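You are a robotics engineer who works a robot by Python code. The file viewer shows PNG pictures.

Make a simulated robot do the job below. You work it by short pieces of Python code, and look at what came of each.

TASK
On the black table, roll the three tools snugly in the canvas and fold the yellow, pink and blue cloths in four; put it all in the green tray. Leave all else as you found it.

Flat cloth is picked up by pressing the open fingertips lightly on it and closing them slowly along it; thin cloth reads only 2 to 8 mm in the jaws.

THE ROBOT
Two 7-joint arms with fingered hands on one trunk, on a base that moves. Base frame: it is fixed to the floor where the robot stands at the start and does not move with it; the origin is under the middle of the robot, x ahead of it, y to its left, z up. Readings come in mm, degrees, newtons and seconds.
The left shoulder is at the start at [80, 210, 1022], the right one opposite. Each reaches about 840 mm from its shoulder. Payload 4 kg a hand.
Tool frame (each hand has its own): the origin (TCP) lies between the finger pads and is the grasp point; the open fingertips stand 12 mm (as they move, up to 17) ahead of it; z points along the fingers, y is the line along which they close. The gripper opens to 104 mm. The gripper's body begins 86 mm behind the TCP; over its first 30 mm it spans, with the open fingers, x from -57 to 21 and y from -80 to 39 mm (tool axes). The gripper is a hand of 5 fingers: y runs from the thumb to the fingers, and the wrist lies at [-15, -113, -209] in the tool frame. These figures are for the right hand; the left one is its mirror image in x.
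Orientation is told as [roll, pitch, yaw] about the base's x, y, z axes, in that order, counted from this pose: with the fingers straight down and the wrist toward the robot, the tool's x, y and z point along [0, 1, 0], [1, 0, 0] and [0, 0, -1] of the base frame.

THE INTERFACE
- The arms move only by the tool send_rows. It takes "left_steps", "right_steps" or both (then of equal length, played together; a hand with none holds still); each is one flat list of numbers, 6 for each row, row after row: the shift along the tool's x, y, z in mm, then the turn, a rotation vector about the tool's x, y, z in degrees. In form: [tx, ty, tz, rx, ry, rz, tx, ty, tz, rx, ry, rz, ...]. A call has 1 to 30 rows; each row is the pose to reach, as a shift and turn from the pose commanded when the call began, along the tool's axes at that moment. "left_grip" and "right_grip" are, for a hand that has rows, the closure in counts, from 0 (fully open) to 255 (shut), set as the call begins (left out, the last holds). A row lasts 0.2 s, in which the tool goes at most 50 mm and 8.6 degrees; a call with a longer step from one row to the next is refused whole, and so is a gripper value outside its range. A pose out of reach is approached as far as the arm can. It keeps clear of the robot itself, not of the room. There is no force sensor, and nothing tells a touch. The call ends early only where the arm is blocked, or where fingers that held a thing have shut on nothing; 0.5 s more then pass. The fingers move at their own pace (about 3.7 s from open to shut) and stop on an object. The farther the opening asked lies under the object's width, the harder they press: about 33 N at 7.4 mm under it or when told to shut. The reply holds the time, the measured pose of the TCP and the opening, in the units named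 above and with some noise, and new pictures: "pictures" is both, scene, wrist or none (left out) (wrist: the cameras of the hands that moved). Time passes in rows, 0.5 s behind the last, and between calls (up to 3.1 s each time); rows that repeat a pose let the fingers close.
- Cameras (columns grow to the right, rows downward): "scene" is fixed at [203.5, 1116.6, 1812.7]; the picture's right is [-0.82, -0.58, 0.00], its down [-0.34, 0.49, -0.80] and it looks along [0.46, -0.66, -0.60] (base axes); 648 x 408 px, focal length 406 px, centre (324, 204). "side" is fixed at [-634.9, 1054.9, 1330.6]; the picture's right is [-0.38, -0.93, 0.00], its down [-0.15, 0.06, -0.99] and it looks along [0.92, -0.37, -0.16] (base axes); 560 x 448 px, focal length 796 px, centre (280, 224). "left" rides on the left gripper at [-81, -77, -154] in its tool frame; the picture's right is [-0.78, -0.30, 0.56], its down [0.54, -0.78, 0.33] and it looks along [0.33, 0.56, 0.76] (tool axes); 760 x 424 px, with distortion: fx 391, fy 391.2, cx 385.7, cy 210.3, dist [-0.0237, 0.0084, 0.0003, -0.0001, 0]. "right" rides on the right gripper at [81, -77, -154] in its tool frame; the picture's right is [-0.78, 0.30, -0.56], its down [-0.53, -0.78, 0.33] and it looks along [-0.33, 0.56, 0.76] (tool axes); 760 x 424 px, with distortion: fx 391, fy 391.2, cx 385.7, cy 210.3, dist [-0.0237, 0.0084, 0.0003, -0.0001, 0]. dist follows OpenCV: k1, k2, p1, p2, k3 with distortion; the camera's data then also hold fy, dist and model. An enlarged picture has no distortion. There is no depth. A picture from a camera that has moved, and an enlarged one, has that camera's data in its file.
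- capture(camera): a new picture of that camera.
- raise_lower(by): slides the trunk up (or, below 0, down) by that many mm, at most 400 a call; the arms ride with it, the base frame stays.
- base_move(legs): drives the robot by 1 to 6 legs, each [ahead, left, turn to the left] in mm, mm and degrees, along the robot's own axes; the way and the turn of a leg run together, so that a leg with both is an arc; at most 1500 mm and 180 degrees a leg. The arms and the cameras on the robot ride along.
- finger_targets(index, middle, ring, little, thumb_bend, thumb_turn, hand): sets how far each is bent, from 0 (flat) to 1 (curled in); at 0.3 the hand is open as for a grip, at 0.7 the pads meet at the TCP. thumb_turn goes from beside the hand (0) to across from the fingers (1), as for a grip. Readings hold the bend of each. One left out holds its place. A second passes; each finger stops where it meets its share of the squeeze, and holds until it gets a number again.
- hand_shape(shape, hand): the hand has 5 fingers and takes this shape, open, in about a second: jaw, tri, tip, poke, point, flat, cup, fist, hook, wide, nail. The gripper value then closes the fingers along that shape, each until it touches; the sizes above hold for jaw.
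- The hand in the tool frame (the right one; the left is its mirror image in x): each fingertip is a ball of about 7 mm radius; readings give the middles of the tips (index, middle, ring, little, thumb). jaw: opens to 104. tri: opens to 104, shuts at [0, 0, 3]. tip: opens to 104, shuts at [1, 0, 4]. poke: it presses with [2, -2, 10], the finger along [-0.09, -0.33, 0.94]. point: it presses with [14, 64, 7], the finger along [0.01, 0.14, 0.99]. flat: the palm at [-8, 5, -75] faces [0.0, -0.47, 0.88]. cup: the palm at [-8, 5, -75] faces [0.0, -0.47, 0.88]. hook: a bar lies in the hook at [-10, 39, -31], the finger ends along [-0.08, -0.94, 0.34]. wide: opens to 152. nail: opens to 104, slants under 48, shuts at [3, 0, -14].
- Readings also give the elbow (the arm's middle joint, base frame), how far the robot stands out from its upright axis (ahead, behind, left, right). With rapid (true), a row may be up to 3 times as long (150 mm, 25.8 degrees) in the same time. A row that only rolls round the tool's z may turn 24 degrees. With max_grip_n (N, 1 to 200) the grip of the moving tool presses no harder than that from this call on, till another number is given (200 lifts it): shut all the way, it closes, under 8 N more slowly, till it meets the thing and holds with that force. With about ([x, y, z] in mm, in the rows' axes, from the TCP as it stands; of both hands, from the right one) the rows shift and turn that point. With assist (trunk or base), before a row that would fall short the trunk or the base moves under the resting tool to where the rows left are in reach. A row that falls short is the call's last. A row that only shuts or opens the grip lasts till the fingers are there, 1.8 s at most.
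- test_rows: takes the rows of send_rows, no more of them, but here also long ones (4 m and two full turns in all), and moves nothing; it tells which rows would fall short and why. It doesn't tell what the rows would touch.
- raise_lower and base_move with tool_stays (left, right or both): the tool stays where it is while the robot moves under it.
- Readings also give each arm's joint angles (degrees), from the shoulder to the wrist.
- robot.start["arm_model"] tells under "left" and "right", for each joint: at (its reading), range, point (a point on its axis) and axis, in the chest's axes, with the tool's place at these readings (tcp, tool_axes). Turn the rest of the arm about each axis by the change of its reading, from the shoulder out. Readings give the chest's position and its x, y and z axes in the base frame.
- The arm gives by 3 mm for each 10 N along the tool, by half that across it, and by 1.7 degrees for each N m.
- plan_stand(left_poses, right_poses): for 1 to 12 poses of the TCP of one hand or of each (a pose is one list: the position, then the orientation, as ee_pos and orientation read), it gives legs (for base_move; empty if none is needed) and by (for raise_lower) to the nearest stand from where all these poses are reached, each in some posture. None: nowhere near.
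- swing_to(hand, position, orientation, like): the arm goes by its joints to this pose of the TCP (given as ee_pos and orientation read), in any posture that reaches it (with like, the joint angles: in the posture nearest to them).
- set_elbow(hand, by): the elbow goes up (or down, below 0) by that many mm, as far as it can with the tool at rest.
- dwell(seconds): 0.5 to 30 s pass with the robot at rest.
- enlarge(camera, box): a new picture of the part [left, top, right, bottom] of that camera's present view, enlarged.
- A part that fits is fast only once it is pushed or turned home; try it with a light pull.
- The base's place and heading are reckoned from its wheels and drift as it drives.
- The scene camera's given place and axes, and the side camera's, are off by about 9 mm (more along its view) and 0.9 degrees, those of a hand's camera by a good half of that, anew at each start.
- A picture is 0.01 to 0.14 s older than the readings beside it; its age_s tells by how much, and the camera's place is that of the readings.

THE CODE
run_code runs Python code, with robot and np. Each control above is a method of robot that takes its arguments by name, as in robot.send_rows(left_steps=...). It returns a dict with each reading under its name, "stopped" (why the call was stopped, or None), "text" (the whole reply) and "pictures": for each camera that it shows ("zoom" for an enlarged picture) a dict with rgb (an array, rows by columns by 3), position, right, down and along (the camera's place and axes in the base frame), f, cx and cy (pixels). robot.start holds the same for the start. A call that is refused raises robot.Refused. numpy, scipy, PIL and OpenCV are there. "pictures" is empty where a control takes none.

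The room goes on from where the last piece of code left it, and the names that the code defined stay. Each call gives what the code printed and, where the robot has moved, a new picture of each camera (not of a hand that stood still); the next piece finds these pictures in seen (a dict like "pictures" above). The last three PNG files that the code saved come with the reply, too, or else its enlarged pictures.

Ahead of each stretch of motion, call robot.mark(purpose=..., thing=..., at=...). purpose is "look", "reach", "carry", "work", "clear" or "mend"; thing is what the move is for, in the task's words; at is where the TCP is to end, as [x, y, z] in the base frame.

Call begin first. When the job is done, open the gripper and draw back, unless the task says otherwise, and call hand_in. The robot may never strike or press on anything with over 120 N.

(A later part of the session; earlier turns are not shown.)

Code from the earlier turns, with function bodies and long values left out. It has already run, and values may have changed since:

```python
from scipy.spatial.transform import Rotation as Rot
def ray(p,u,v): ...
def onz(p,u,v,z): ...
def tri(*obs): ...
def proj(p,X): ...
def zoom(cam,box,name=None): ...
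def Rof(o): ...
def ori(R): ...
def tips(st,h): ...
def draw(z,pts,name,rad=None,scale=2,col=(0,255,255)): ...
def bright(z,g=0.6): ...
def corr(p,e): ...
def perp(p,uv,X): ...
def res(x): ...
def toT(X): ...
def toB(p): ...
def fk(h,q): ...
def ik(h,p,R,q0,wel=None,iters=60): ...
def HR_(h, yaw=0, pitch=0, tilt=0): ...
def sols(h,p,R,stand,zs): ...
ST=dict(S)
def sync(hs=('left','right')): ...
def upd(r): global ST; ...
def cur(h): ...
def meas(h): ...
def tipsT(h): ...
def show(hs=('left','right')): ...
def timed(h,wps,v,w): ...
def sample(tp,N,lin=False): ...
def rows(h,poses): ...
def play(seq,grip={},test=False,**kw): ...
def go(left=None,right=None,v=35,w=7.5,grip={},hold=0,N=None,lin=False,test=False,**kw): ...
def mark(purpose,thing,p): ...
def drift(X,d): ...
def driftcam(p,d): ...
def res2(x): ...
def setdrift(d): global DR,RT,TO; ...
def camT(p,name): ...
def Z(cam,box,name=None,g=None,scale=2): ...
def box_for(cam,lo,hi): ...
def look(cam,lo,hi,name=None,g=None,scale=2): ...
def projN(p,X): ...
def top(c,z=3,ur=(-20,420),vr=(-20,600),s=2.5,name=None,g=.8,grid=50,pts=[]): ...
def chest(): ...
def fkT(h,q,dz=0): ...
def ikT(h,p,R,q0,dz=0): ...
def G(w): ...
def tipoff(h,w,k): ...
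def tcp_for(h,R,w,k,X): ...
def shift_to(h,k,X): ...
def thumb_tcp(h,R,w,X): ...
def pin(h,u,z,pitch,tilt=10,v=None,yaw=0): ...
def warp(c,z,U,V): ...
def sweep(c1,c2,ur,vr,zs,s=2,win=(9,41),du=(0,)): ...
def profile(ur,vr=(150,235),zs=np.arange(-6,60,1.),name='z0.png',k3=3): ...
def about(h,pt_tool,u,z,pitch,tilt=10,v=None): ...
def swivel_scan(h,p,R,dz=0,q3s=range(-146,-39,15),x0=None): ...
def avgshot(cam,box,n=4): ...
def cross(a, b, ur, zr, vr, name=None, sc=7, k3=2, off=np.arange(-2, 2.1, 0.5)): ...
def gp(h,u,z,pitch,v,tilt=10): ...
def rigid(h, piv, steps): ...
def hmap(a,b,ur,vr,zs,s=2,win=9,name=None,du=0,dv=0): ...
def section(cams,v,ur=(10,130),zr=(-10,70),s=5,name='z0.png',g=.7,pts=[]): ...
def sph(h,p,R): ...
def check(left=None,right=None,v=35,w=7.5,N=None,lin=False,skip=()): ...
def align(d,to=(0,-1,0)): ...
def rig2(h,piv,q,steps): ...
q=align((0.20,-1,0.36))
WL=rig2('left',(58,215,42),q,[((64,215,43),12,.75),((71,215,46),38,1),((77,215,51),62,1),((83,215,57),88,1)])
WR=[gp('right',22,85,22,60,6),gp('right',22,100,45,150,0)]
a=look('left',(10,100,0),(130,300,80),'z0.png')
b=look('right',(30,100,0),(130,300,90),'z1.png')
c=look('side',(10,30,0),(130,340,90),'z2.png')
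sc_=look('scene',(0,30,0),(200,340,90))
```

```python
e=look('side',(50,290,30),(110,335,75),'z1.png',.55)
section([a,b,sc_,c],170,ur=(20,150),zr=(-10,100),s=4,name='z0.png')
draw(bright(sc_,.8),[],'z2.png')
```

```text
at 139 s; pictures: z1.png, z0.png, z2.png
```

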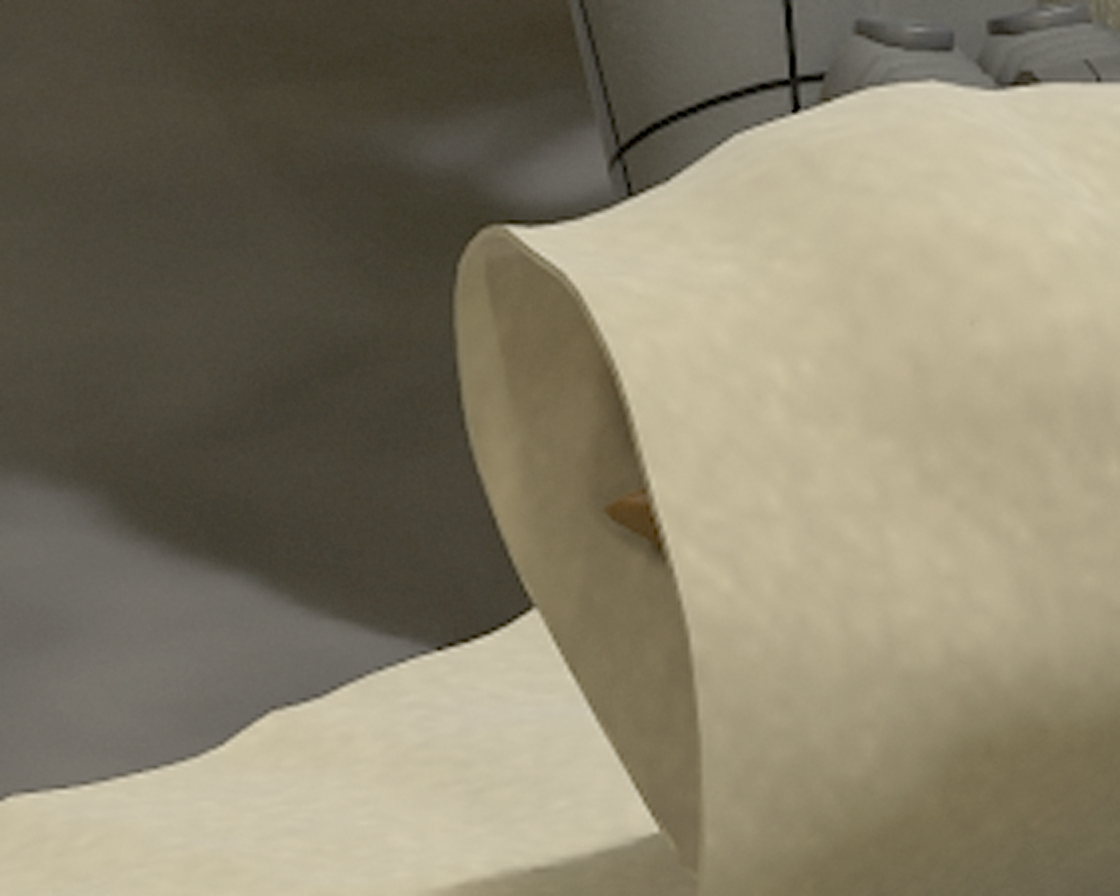

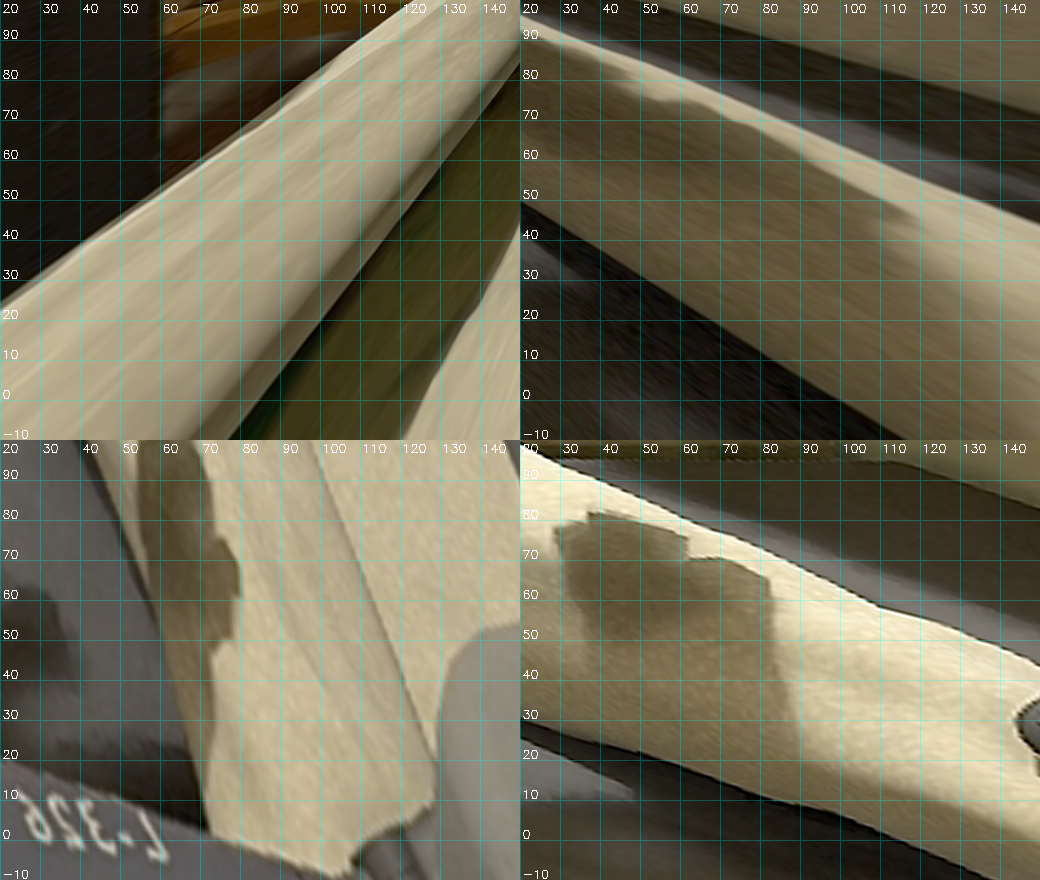

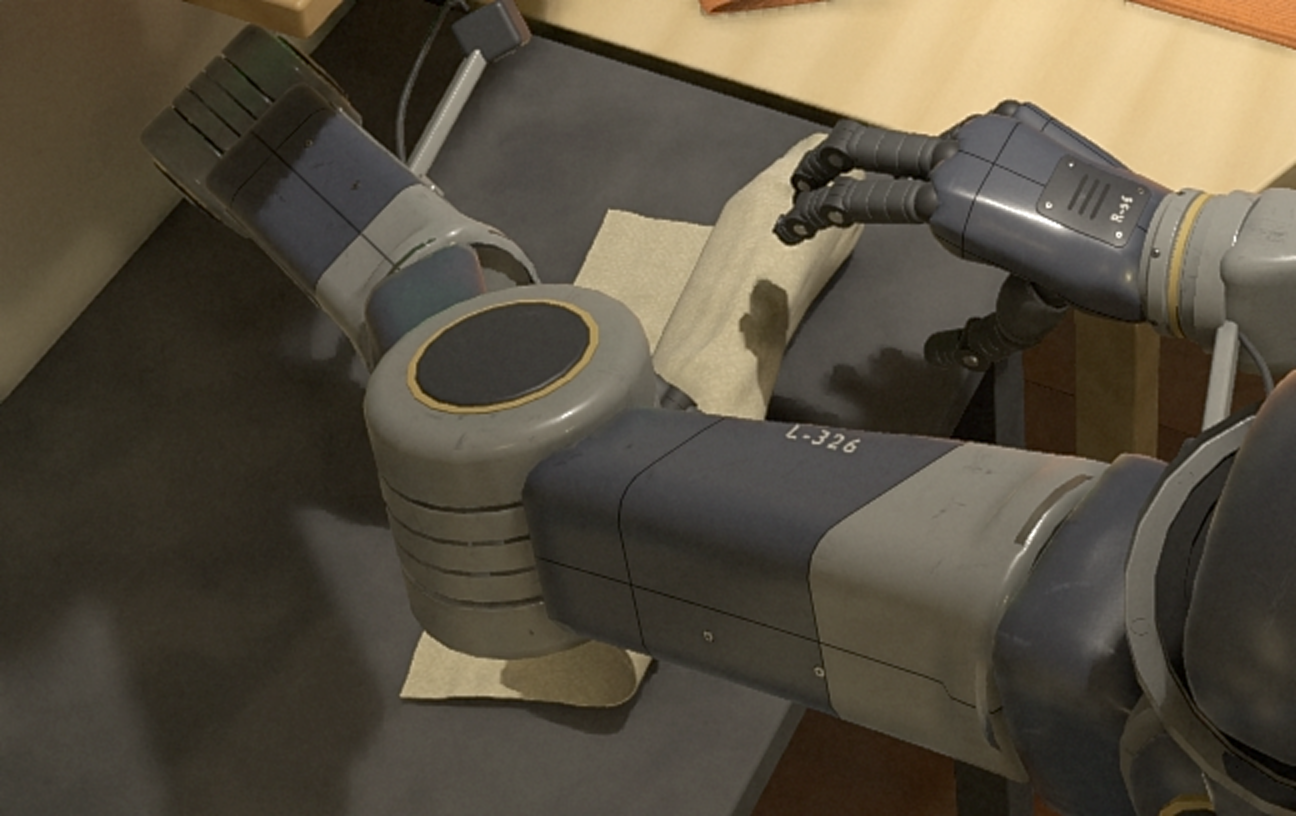

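```python
vg=166
W2=[gp('right',68,74,45,vg,0)]
W3=[gp('right',92,54,45,vg,0),gp('right',102,44,45,vg,0)]
check(right=W2+W3);go(right=W2+W3,test=True)
print(sph('left',*cur('left'))[0].round())
draw(bright(b,.8),[sph('left',*cur('left'))[0][10]],'z0.png',rad=22)
print([ (p+R@tipoff('right',w,0)).round() for (p,R),w in zip(W2+W3,(72,55,40))])
```

```text
rows 3 {'hands': (28, 2, (7, 12)), 'r table': (27, 2, 11)}
every row is in reach
right fingertips at the last pose, as now bent (base frame): [[810.0, 609.0, 871.0], [814.0, 591.0, 871.0], [742.0, 558.0, 877.0], [740.0, 546.0, 882.0], [750.0, 585.0, 809.0]]
[[200. 140. 152.]
 [224. 135. 168.]
 [207. 175. 148.]
 [268. 232. 174.]
 [210. 234. 136.]
 [180. 232.  98.]
 [168. 226.  58.]
 [140. 229.  35.]
 [124. 249.  29.]
 [115. 218.  22.]
 [133. 222.  97.]
 [ 95. 229.  83.]
 [ 80. 221.  32.]]
[array([101., 175., 102.]), array([119., 175.,  76.]), array([124., 175.,  60.])]
at 139 s; pictures: scene, side, z0.png
```

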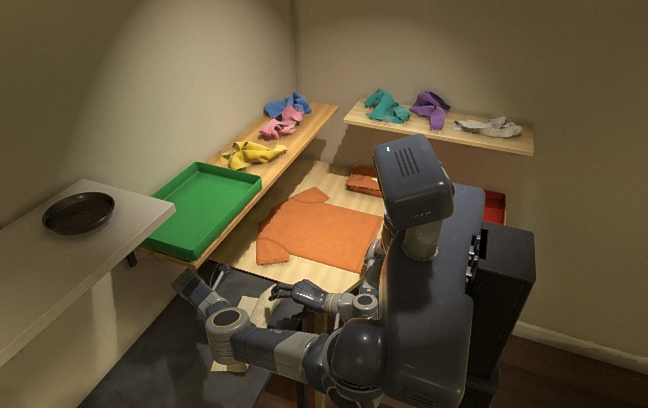

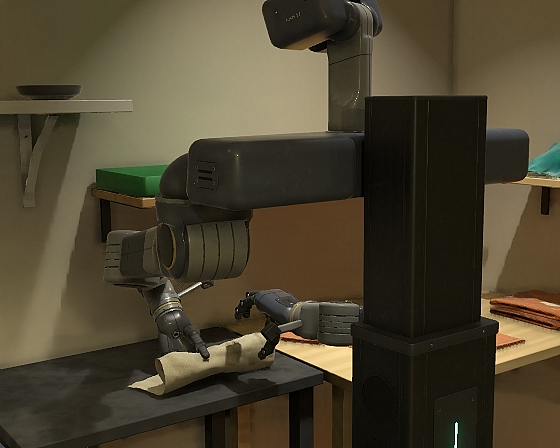

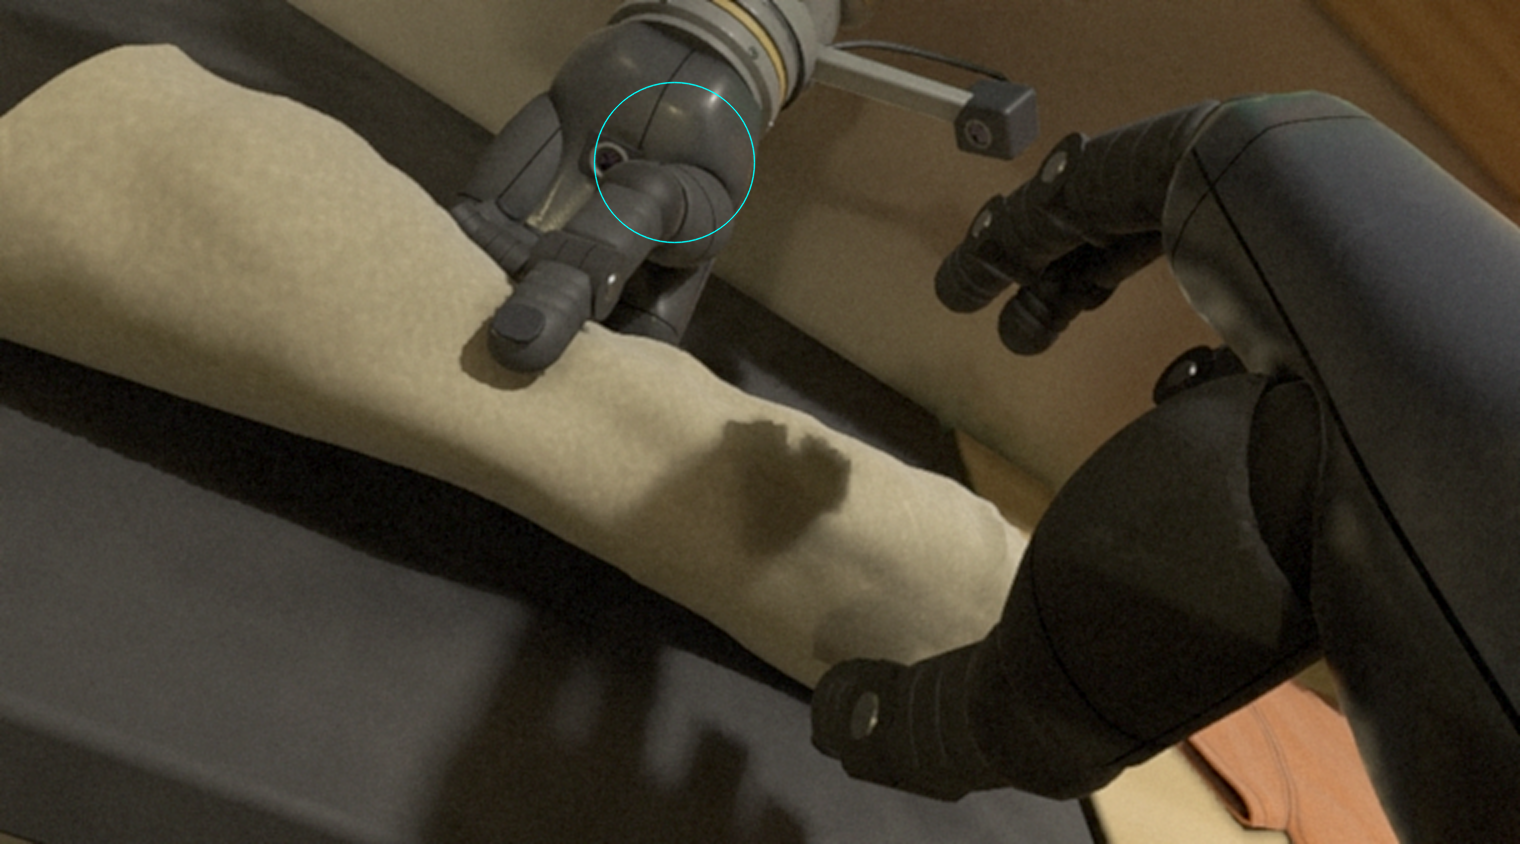

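```python
vg=175
mark('reach','canvas roll with the tools',(102,vg,44))
go(right=[gp('right',70,72,45,vg,0)],v=30)
go(right=[gp('right',92,54,45,vg,0),gp('right',102,44,45,vg,0)],N=4,hold=8,grip={'right':255},max_grip_n=10)
show(('left','right'));print(tipsT('left'),ST['left_bend'],tipsT('right'),ST['right_bend'])
a=look('left',(10,100,0),(130,300,80),'z0.png');b=look('right',(30,100,0),(130,300,90),'z1.png');c=look('side',(10,30,0),(130,340,90),'z2.png');sc_=look('scene',(0,30,0),(200,340,90))
```

```text
left t 143.1 pos [ 66.  226.2  44.9] err [-1.5  0.1 -0.8] rot err [ 0.5  0.2 -0.3] open 5.0 elbow [ 23. 383. 268.] q [ -10.   75. -101.   18.  118. -115.   15.]
right t 143.1 pos [103.  175.   42.9] err [ 1.  -0.  -1.1] rot err [-0.   0.1  0.3] open 14.6 elbow [-188. -134.   80.] q [  54.   27. -126.  109.  -60.  -77.   86.]
[[ 62.5 219.3  41.3]
 [ 63.2 235.5  43.1]
 [135.  240.1  50.5]
 [141.3 252.9  51.1]
 [ 61.3 227.3  62.7]] [0.71, 0.72, 1.0, 1.0, 0.62, 1.0] [[115.6 183.1  49.2]
 [115.8 166.7  49.4]
 [ 57.  149.8  80.4]
 [ 51.1 138.6  83.9]
 [ 94.1 175.2  29.3]] [0.65, 0.65, 0.97, 0.98, 0.62, 1.0]
at 145 s; pictures: scene, right, side, z0.png, z1.png, z2.png
```

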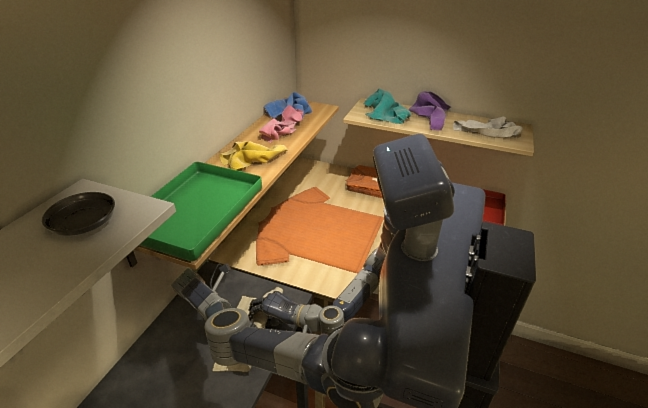

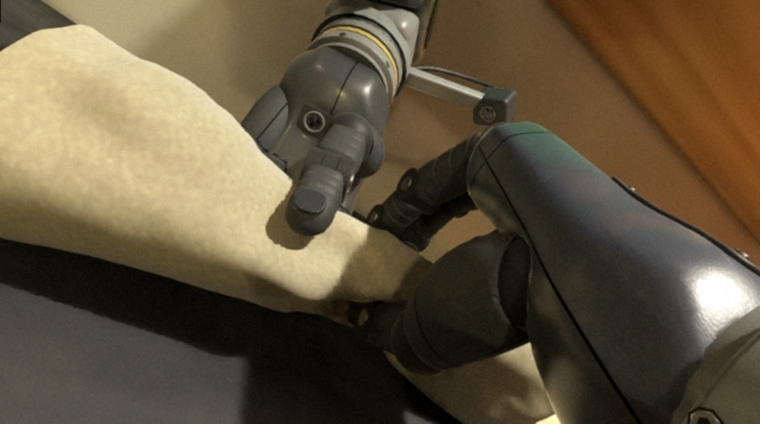

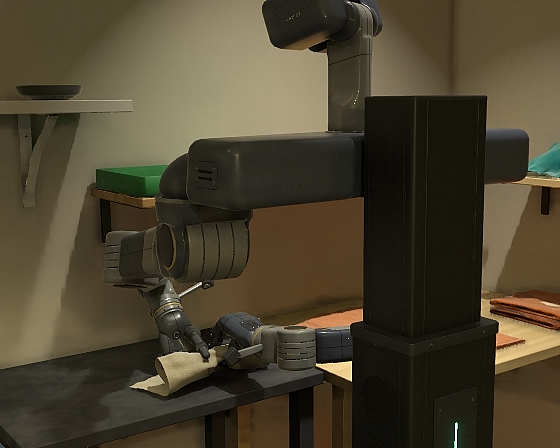

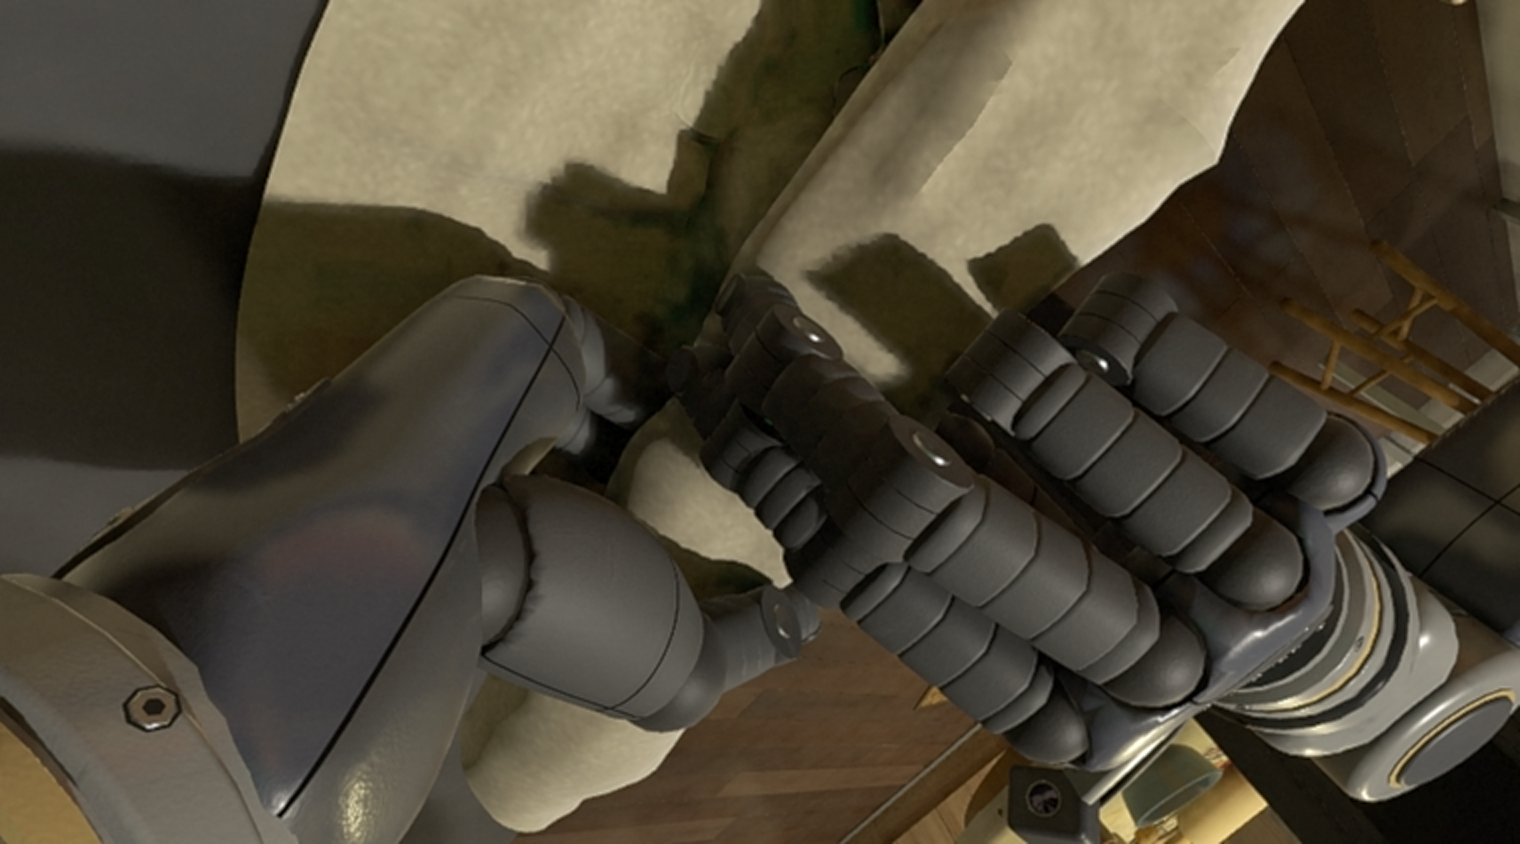

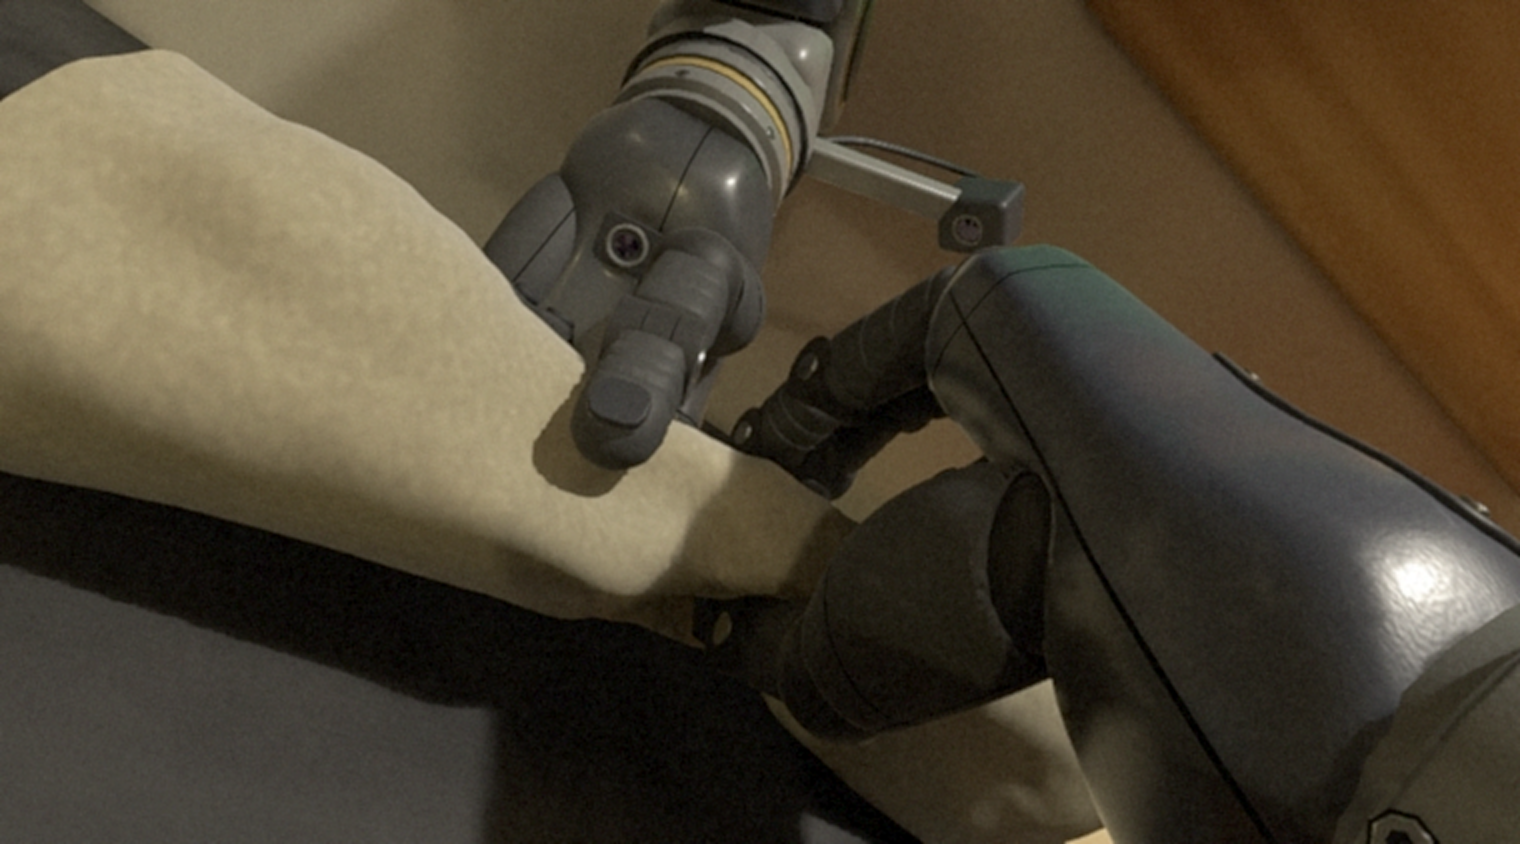

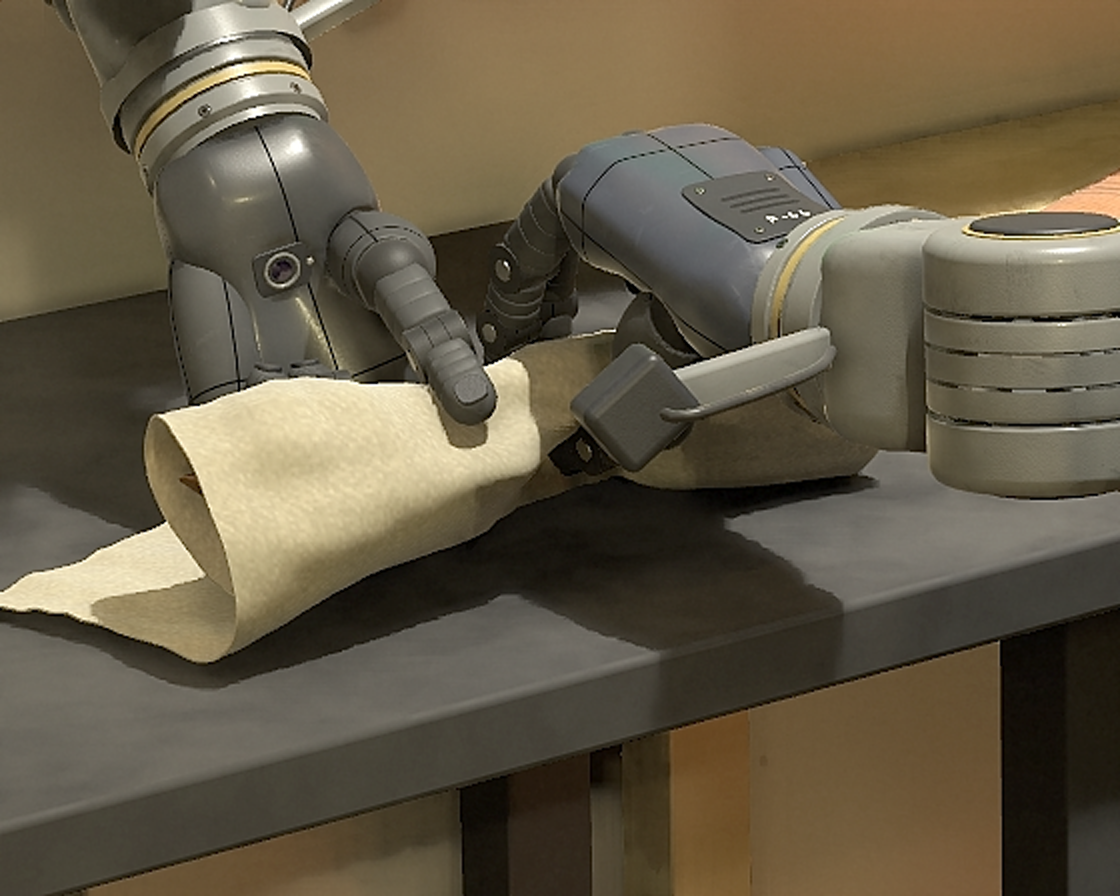

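```python
pL,RL=cur('left')
R2=Rot.from_euler('y',-12,degrees=True).as_matrix()@RL
WL=[(pL+[0,0,1],RL,.5),(pL+[6,0,7],RL,3),(np.array([102,228,54.]),R2,14),gp('left',138,54,-58,250,0)+(22,),gp('left',136,58,-48,345,5),gp('left',92,66,-20,385,10),gp('left',40,75,15,385,10)]
check(left=WL)
mark('clear','canvas roll with the tools',(40,385,75))
go(left=WL,grip={'left':G(38)})
show(('left','right'));print(tipsT('right'),ST['right_bend'])
a=look('left',(30,60,0),(160,340,80),'z0.png');b=look('right',(30,100,0),(130,300,90),'z1.png');c=look('side',(10,30,0),(130,340,90),'z2.png');sc_=look('scene',(0,30,0),(200,340,90))
```

```text
rows 21 {'hands': (19, 4, (9, 12)), 'l shelf': (15, 10, 3), 'l tray': (34, 10, 3), 'l table': (1, 0, 9)}
left t 151.2 pos [ 40.6 385.2  75.1] err [0.6 0.2 0.1] rot err [-0.   0.   0.2] open 40.8 elbow [-233.  709.  302.] q [  80.   80. -123.  138.    4.  -54.   92.]
right t 151.2 pos [101.9 175.9  43. ] err [-0.1  0.9 -1. ] rot err [-0.1  0.2  0.2] open 13.8 elbow [-192. -133.   79.] q [  55.   26. -126.  109.  -60.  -76.   85.]
[[111.8 185.1  47.3]
 [111.7 167.4  48.4]
 [ 52.4 150.1  87.2]
 [ 48.8 138.9  88.3]
 [ 93.6 176.2  32.6]] [0.68, 0.69, 1.0, 1.0, 0.63, 1.0]
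at 151 s; pictures: scene, left, side, z0.png, z1.png, z2.png
```

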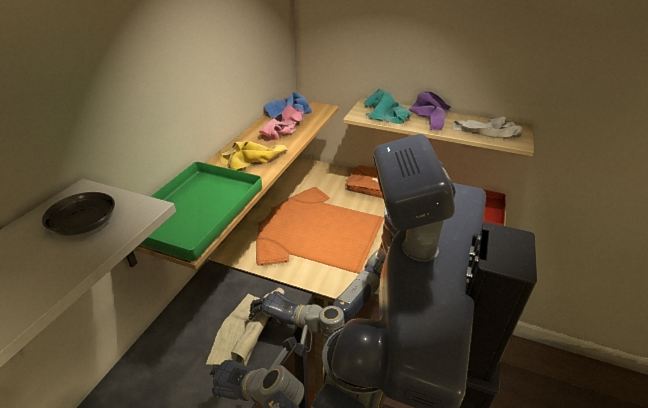

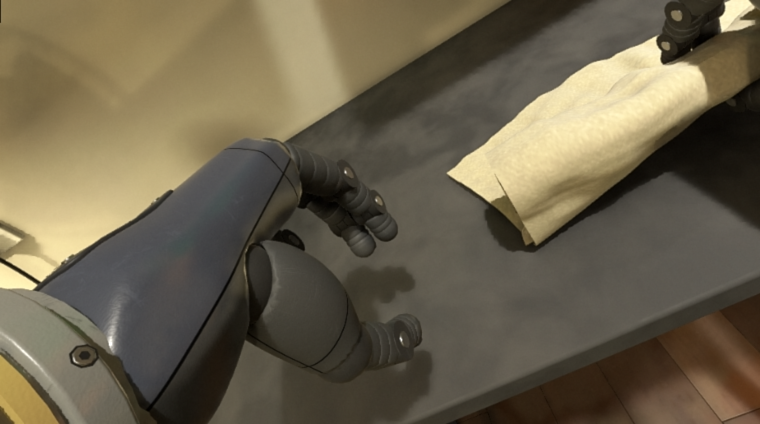

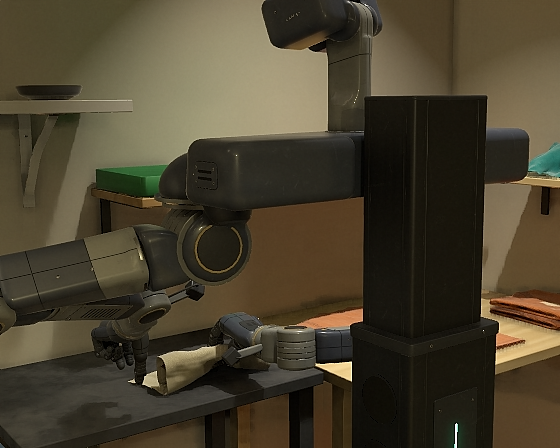

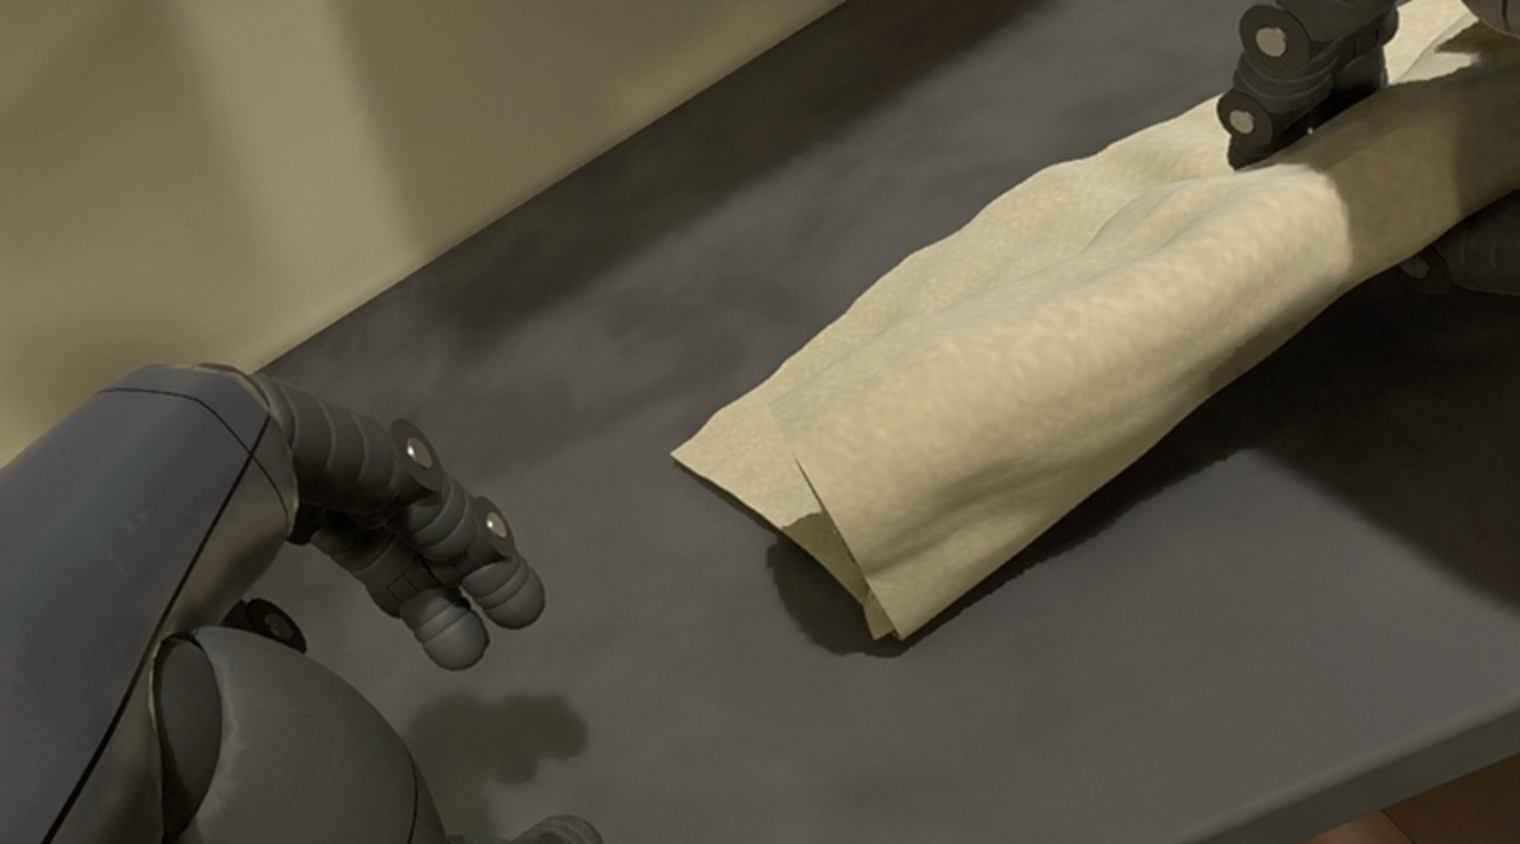

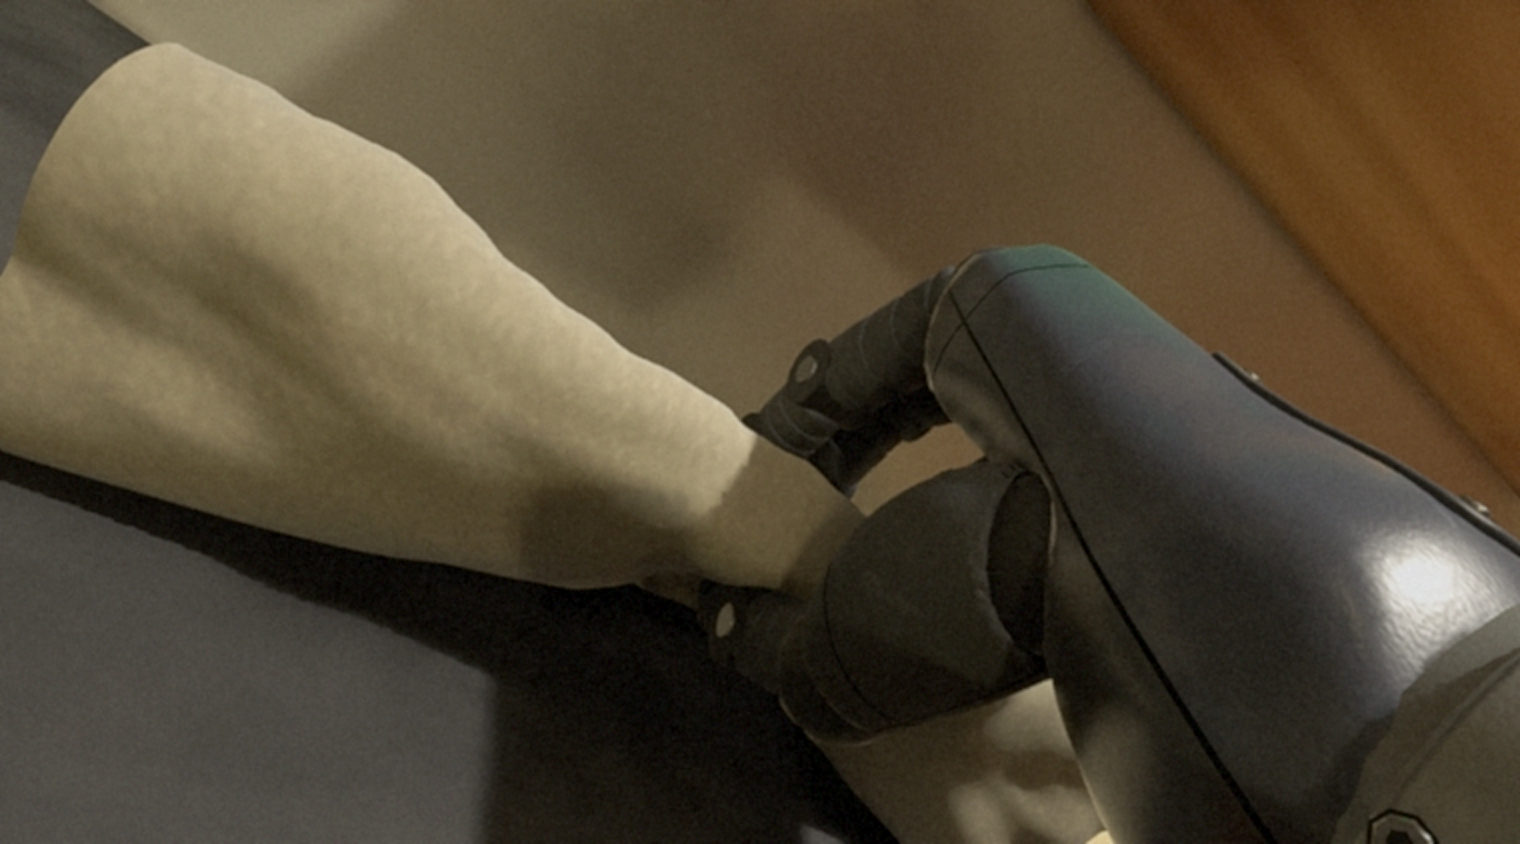

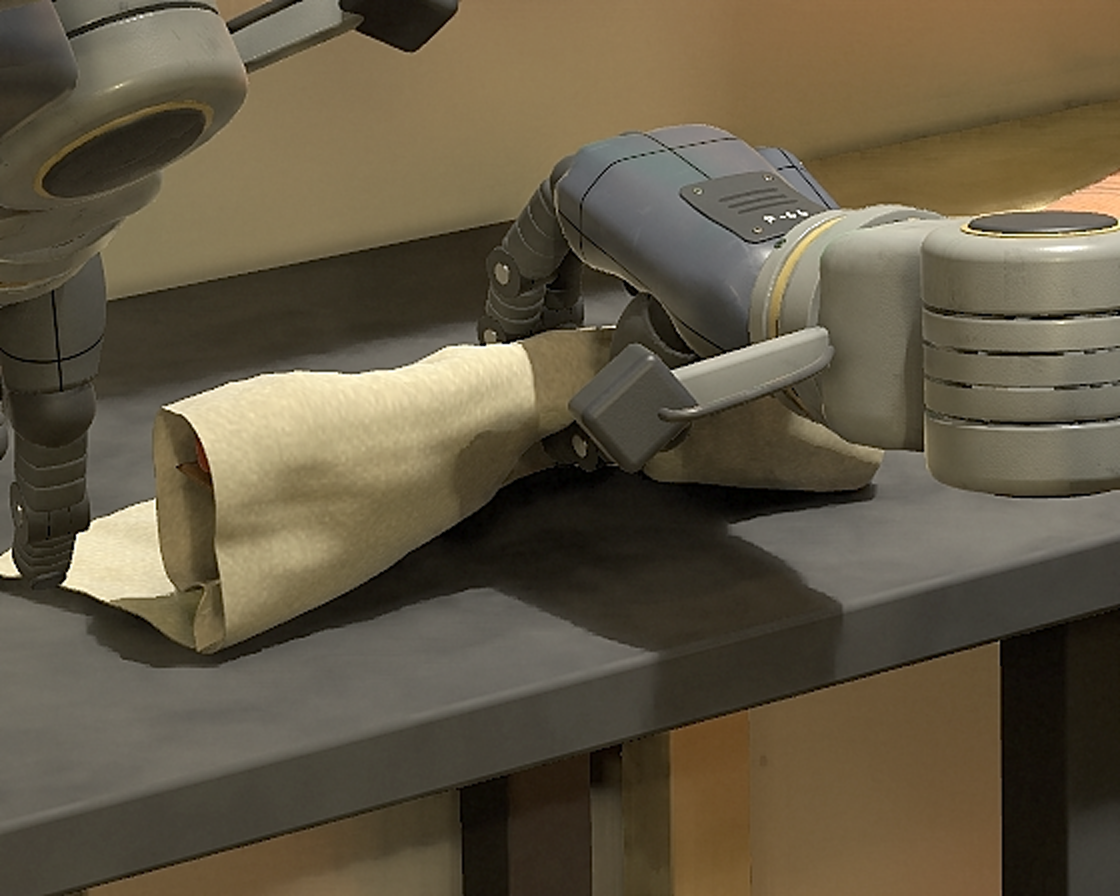

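```python
e=look('side',(50,290,0),(120,335,80),'z1.png',.55)
section([a,b,sc_,c],225,ur=(20,150),zr=(-10,100),s=4,name='z0.png')
draw(bright(sc_,.8),[],'z2.png')
```

```text
at 151 s; pictures: z1.png, z0.png, z2.png
```

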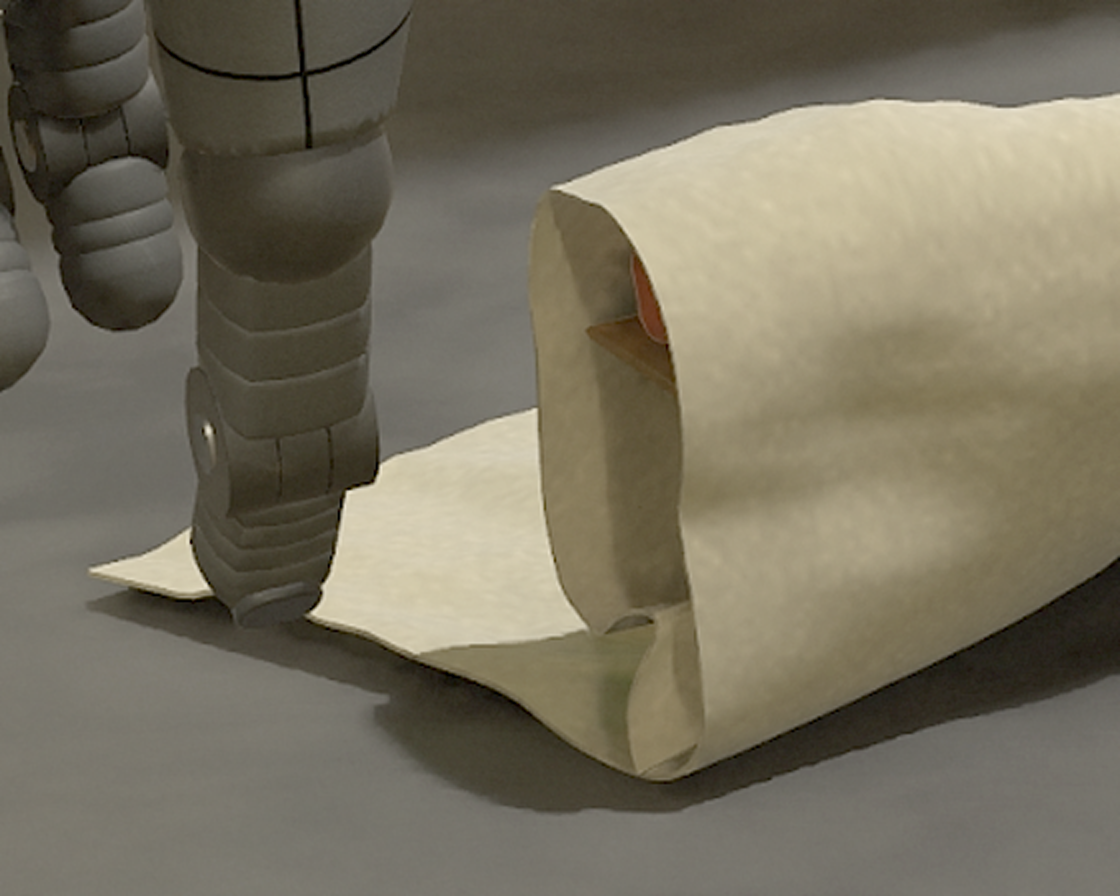

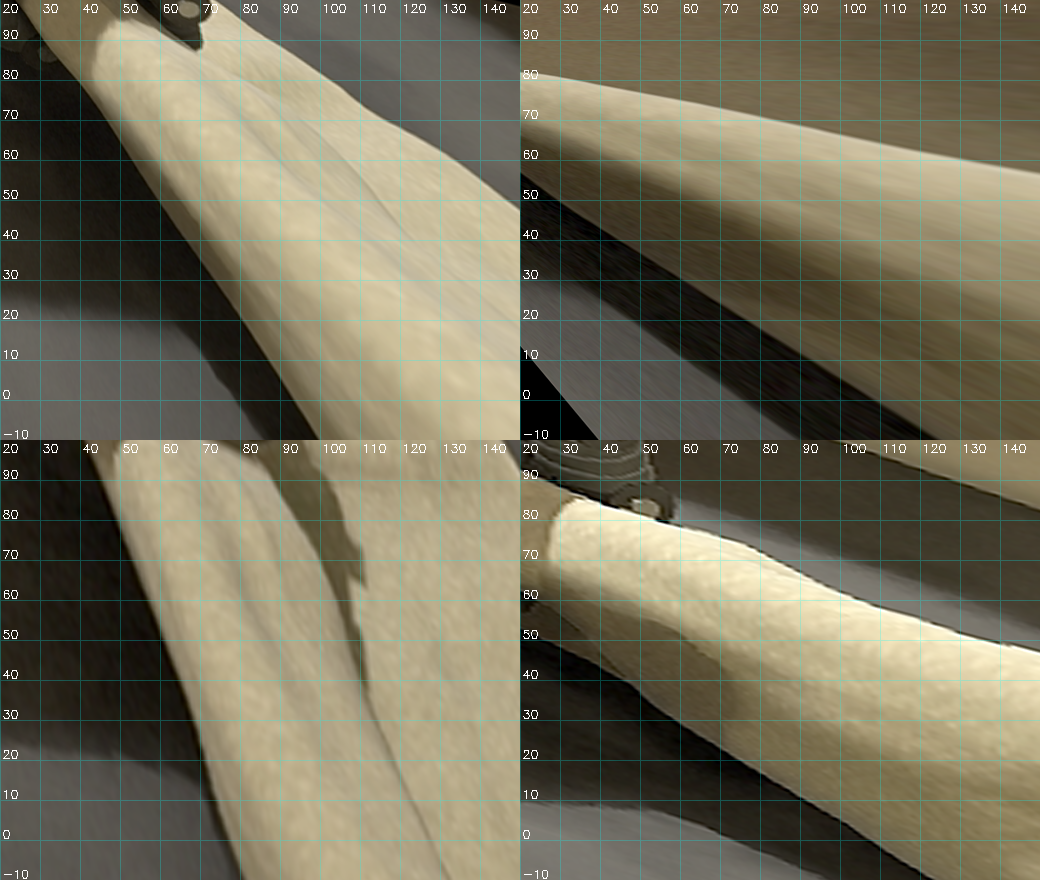

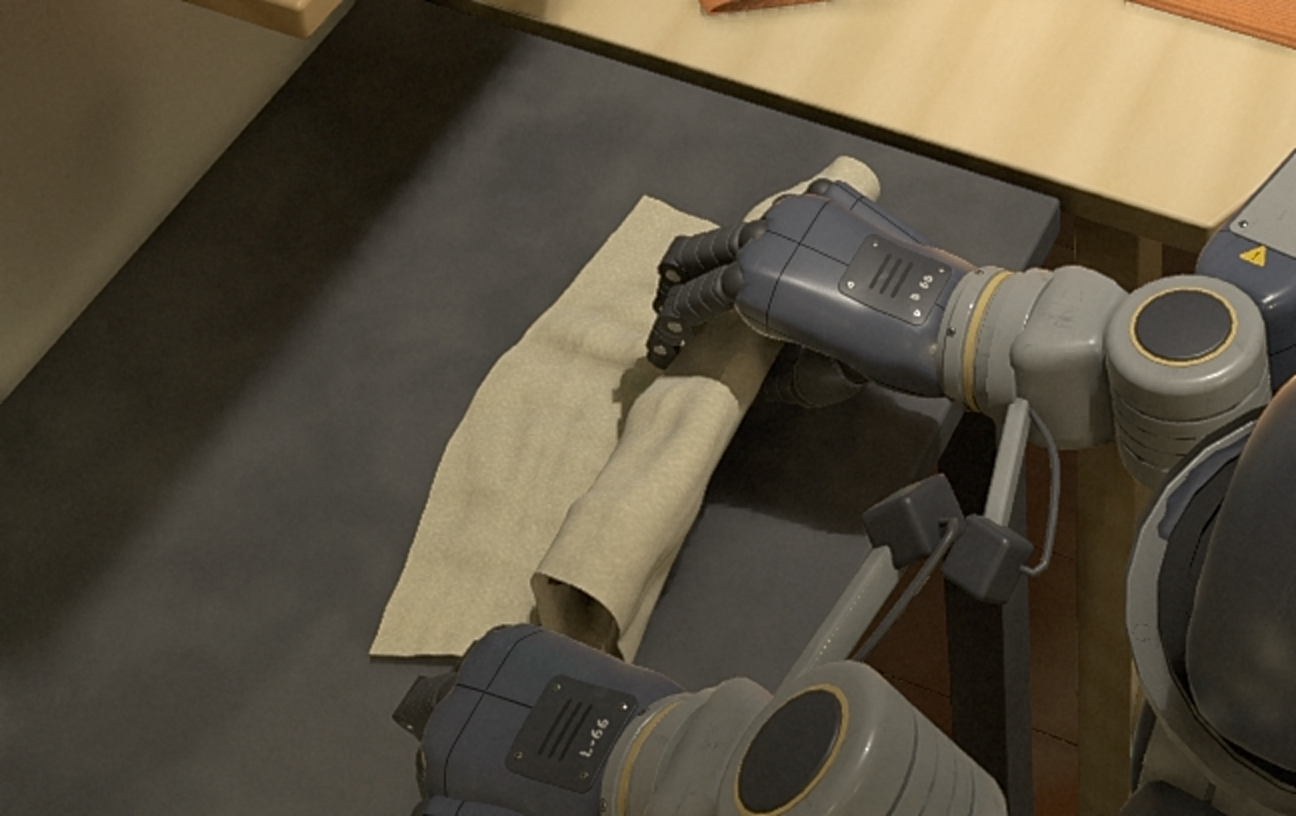

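```python
WR=rig2('right',(91,175,56),np.zeros(3),[((91,175,55),30,0),((90,175,53),65,0),((88,175,52),100,0),((86,175,53),130,0)])
for p,R in WR: print(p)
WL=[gp('left',38,78,18,385,10)+(.6,),gp('left',25,95,35,320,5),gp('left',22,100,45,245,0)]
check(right=WR,w=7);go(right=WR,w=7,test=True)
check(right=WR,left=WL,w=7)
```

```text
[ 94.5 175.   39.1]
[ 83.8 175.   38. ]
[ 74.3 175.   43.3]
[ 69.7 175.   52.3]
rows 19 {'r shelf': (15, 12, 3), 'r tray': (33, 12, 3), 'r table': (7, 18, 9)}
every row is in reach
right fingertips at the last pose, as now bent (base frame): [[740.0, 601.0, 841.0], [745.0, 584.0, 841.0], [815.0, 583.0, 861.0], [821.0, 574.0, 863.0], [743.0, 593.0, 864.0]]
rows 19 {'r shelf': (15, 12, 3), 'r tray': (33, 12, 3), 'r table': (7, 18, 9)}
at 151 s; pictures: scene, side
```

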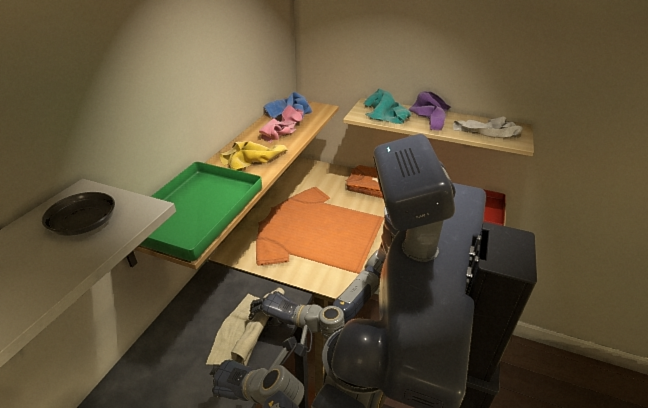

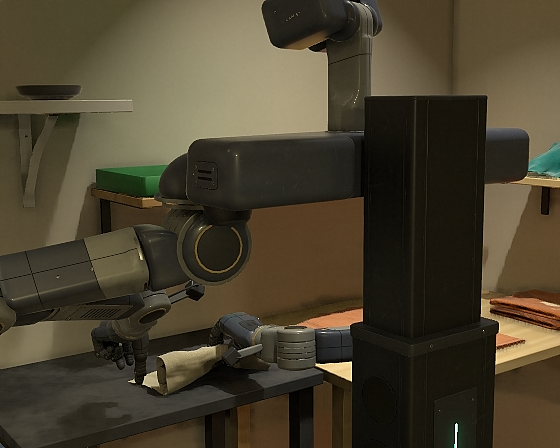

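```python
mark('work','canvas roll with the tools',(70,175,52))
go(right=WR,w=7)
show(('right',));print(tipsT('right'),ST['right_bend'])
a=look('left',(30,60,0),(160,340,80),'z0.png');b=look('right',(30,100,0),(130,330,90));c=look('side',(10,30,0),(130,340,90),'z2.png');sc_=look('scene',(0,30,0),(200,340,90),'z1.png')
```

```text
right t 156.2 pos [ 69.  175.5  51.3] err [-0.8  0.5 -1. ] rot err [-0.2  0.3  0.1] open 7.4 elbow [ 29.  -3. 270.] q [  -4.   75.  -98.   25.  116. -115.   32.]
[[ 65.3 184.5  43.6]
 [ 66.1 166.2  44.4]
 [134.8 149.9  60.9]
 [138.  138.7  63. ]
 [ 66.  175.3  64.2]] [0.69, 0.7, 1.0, 1.0, 0.65, 1.0]
at 156 s; pictures: scene, right, side, z0.png, z2.png, z1.png
```

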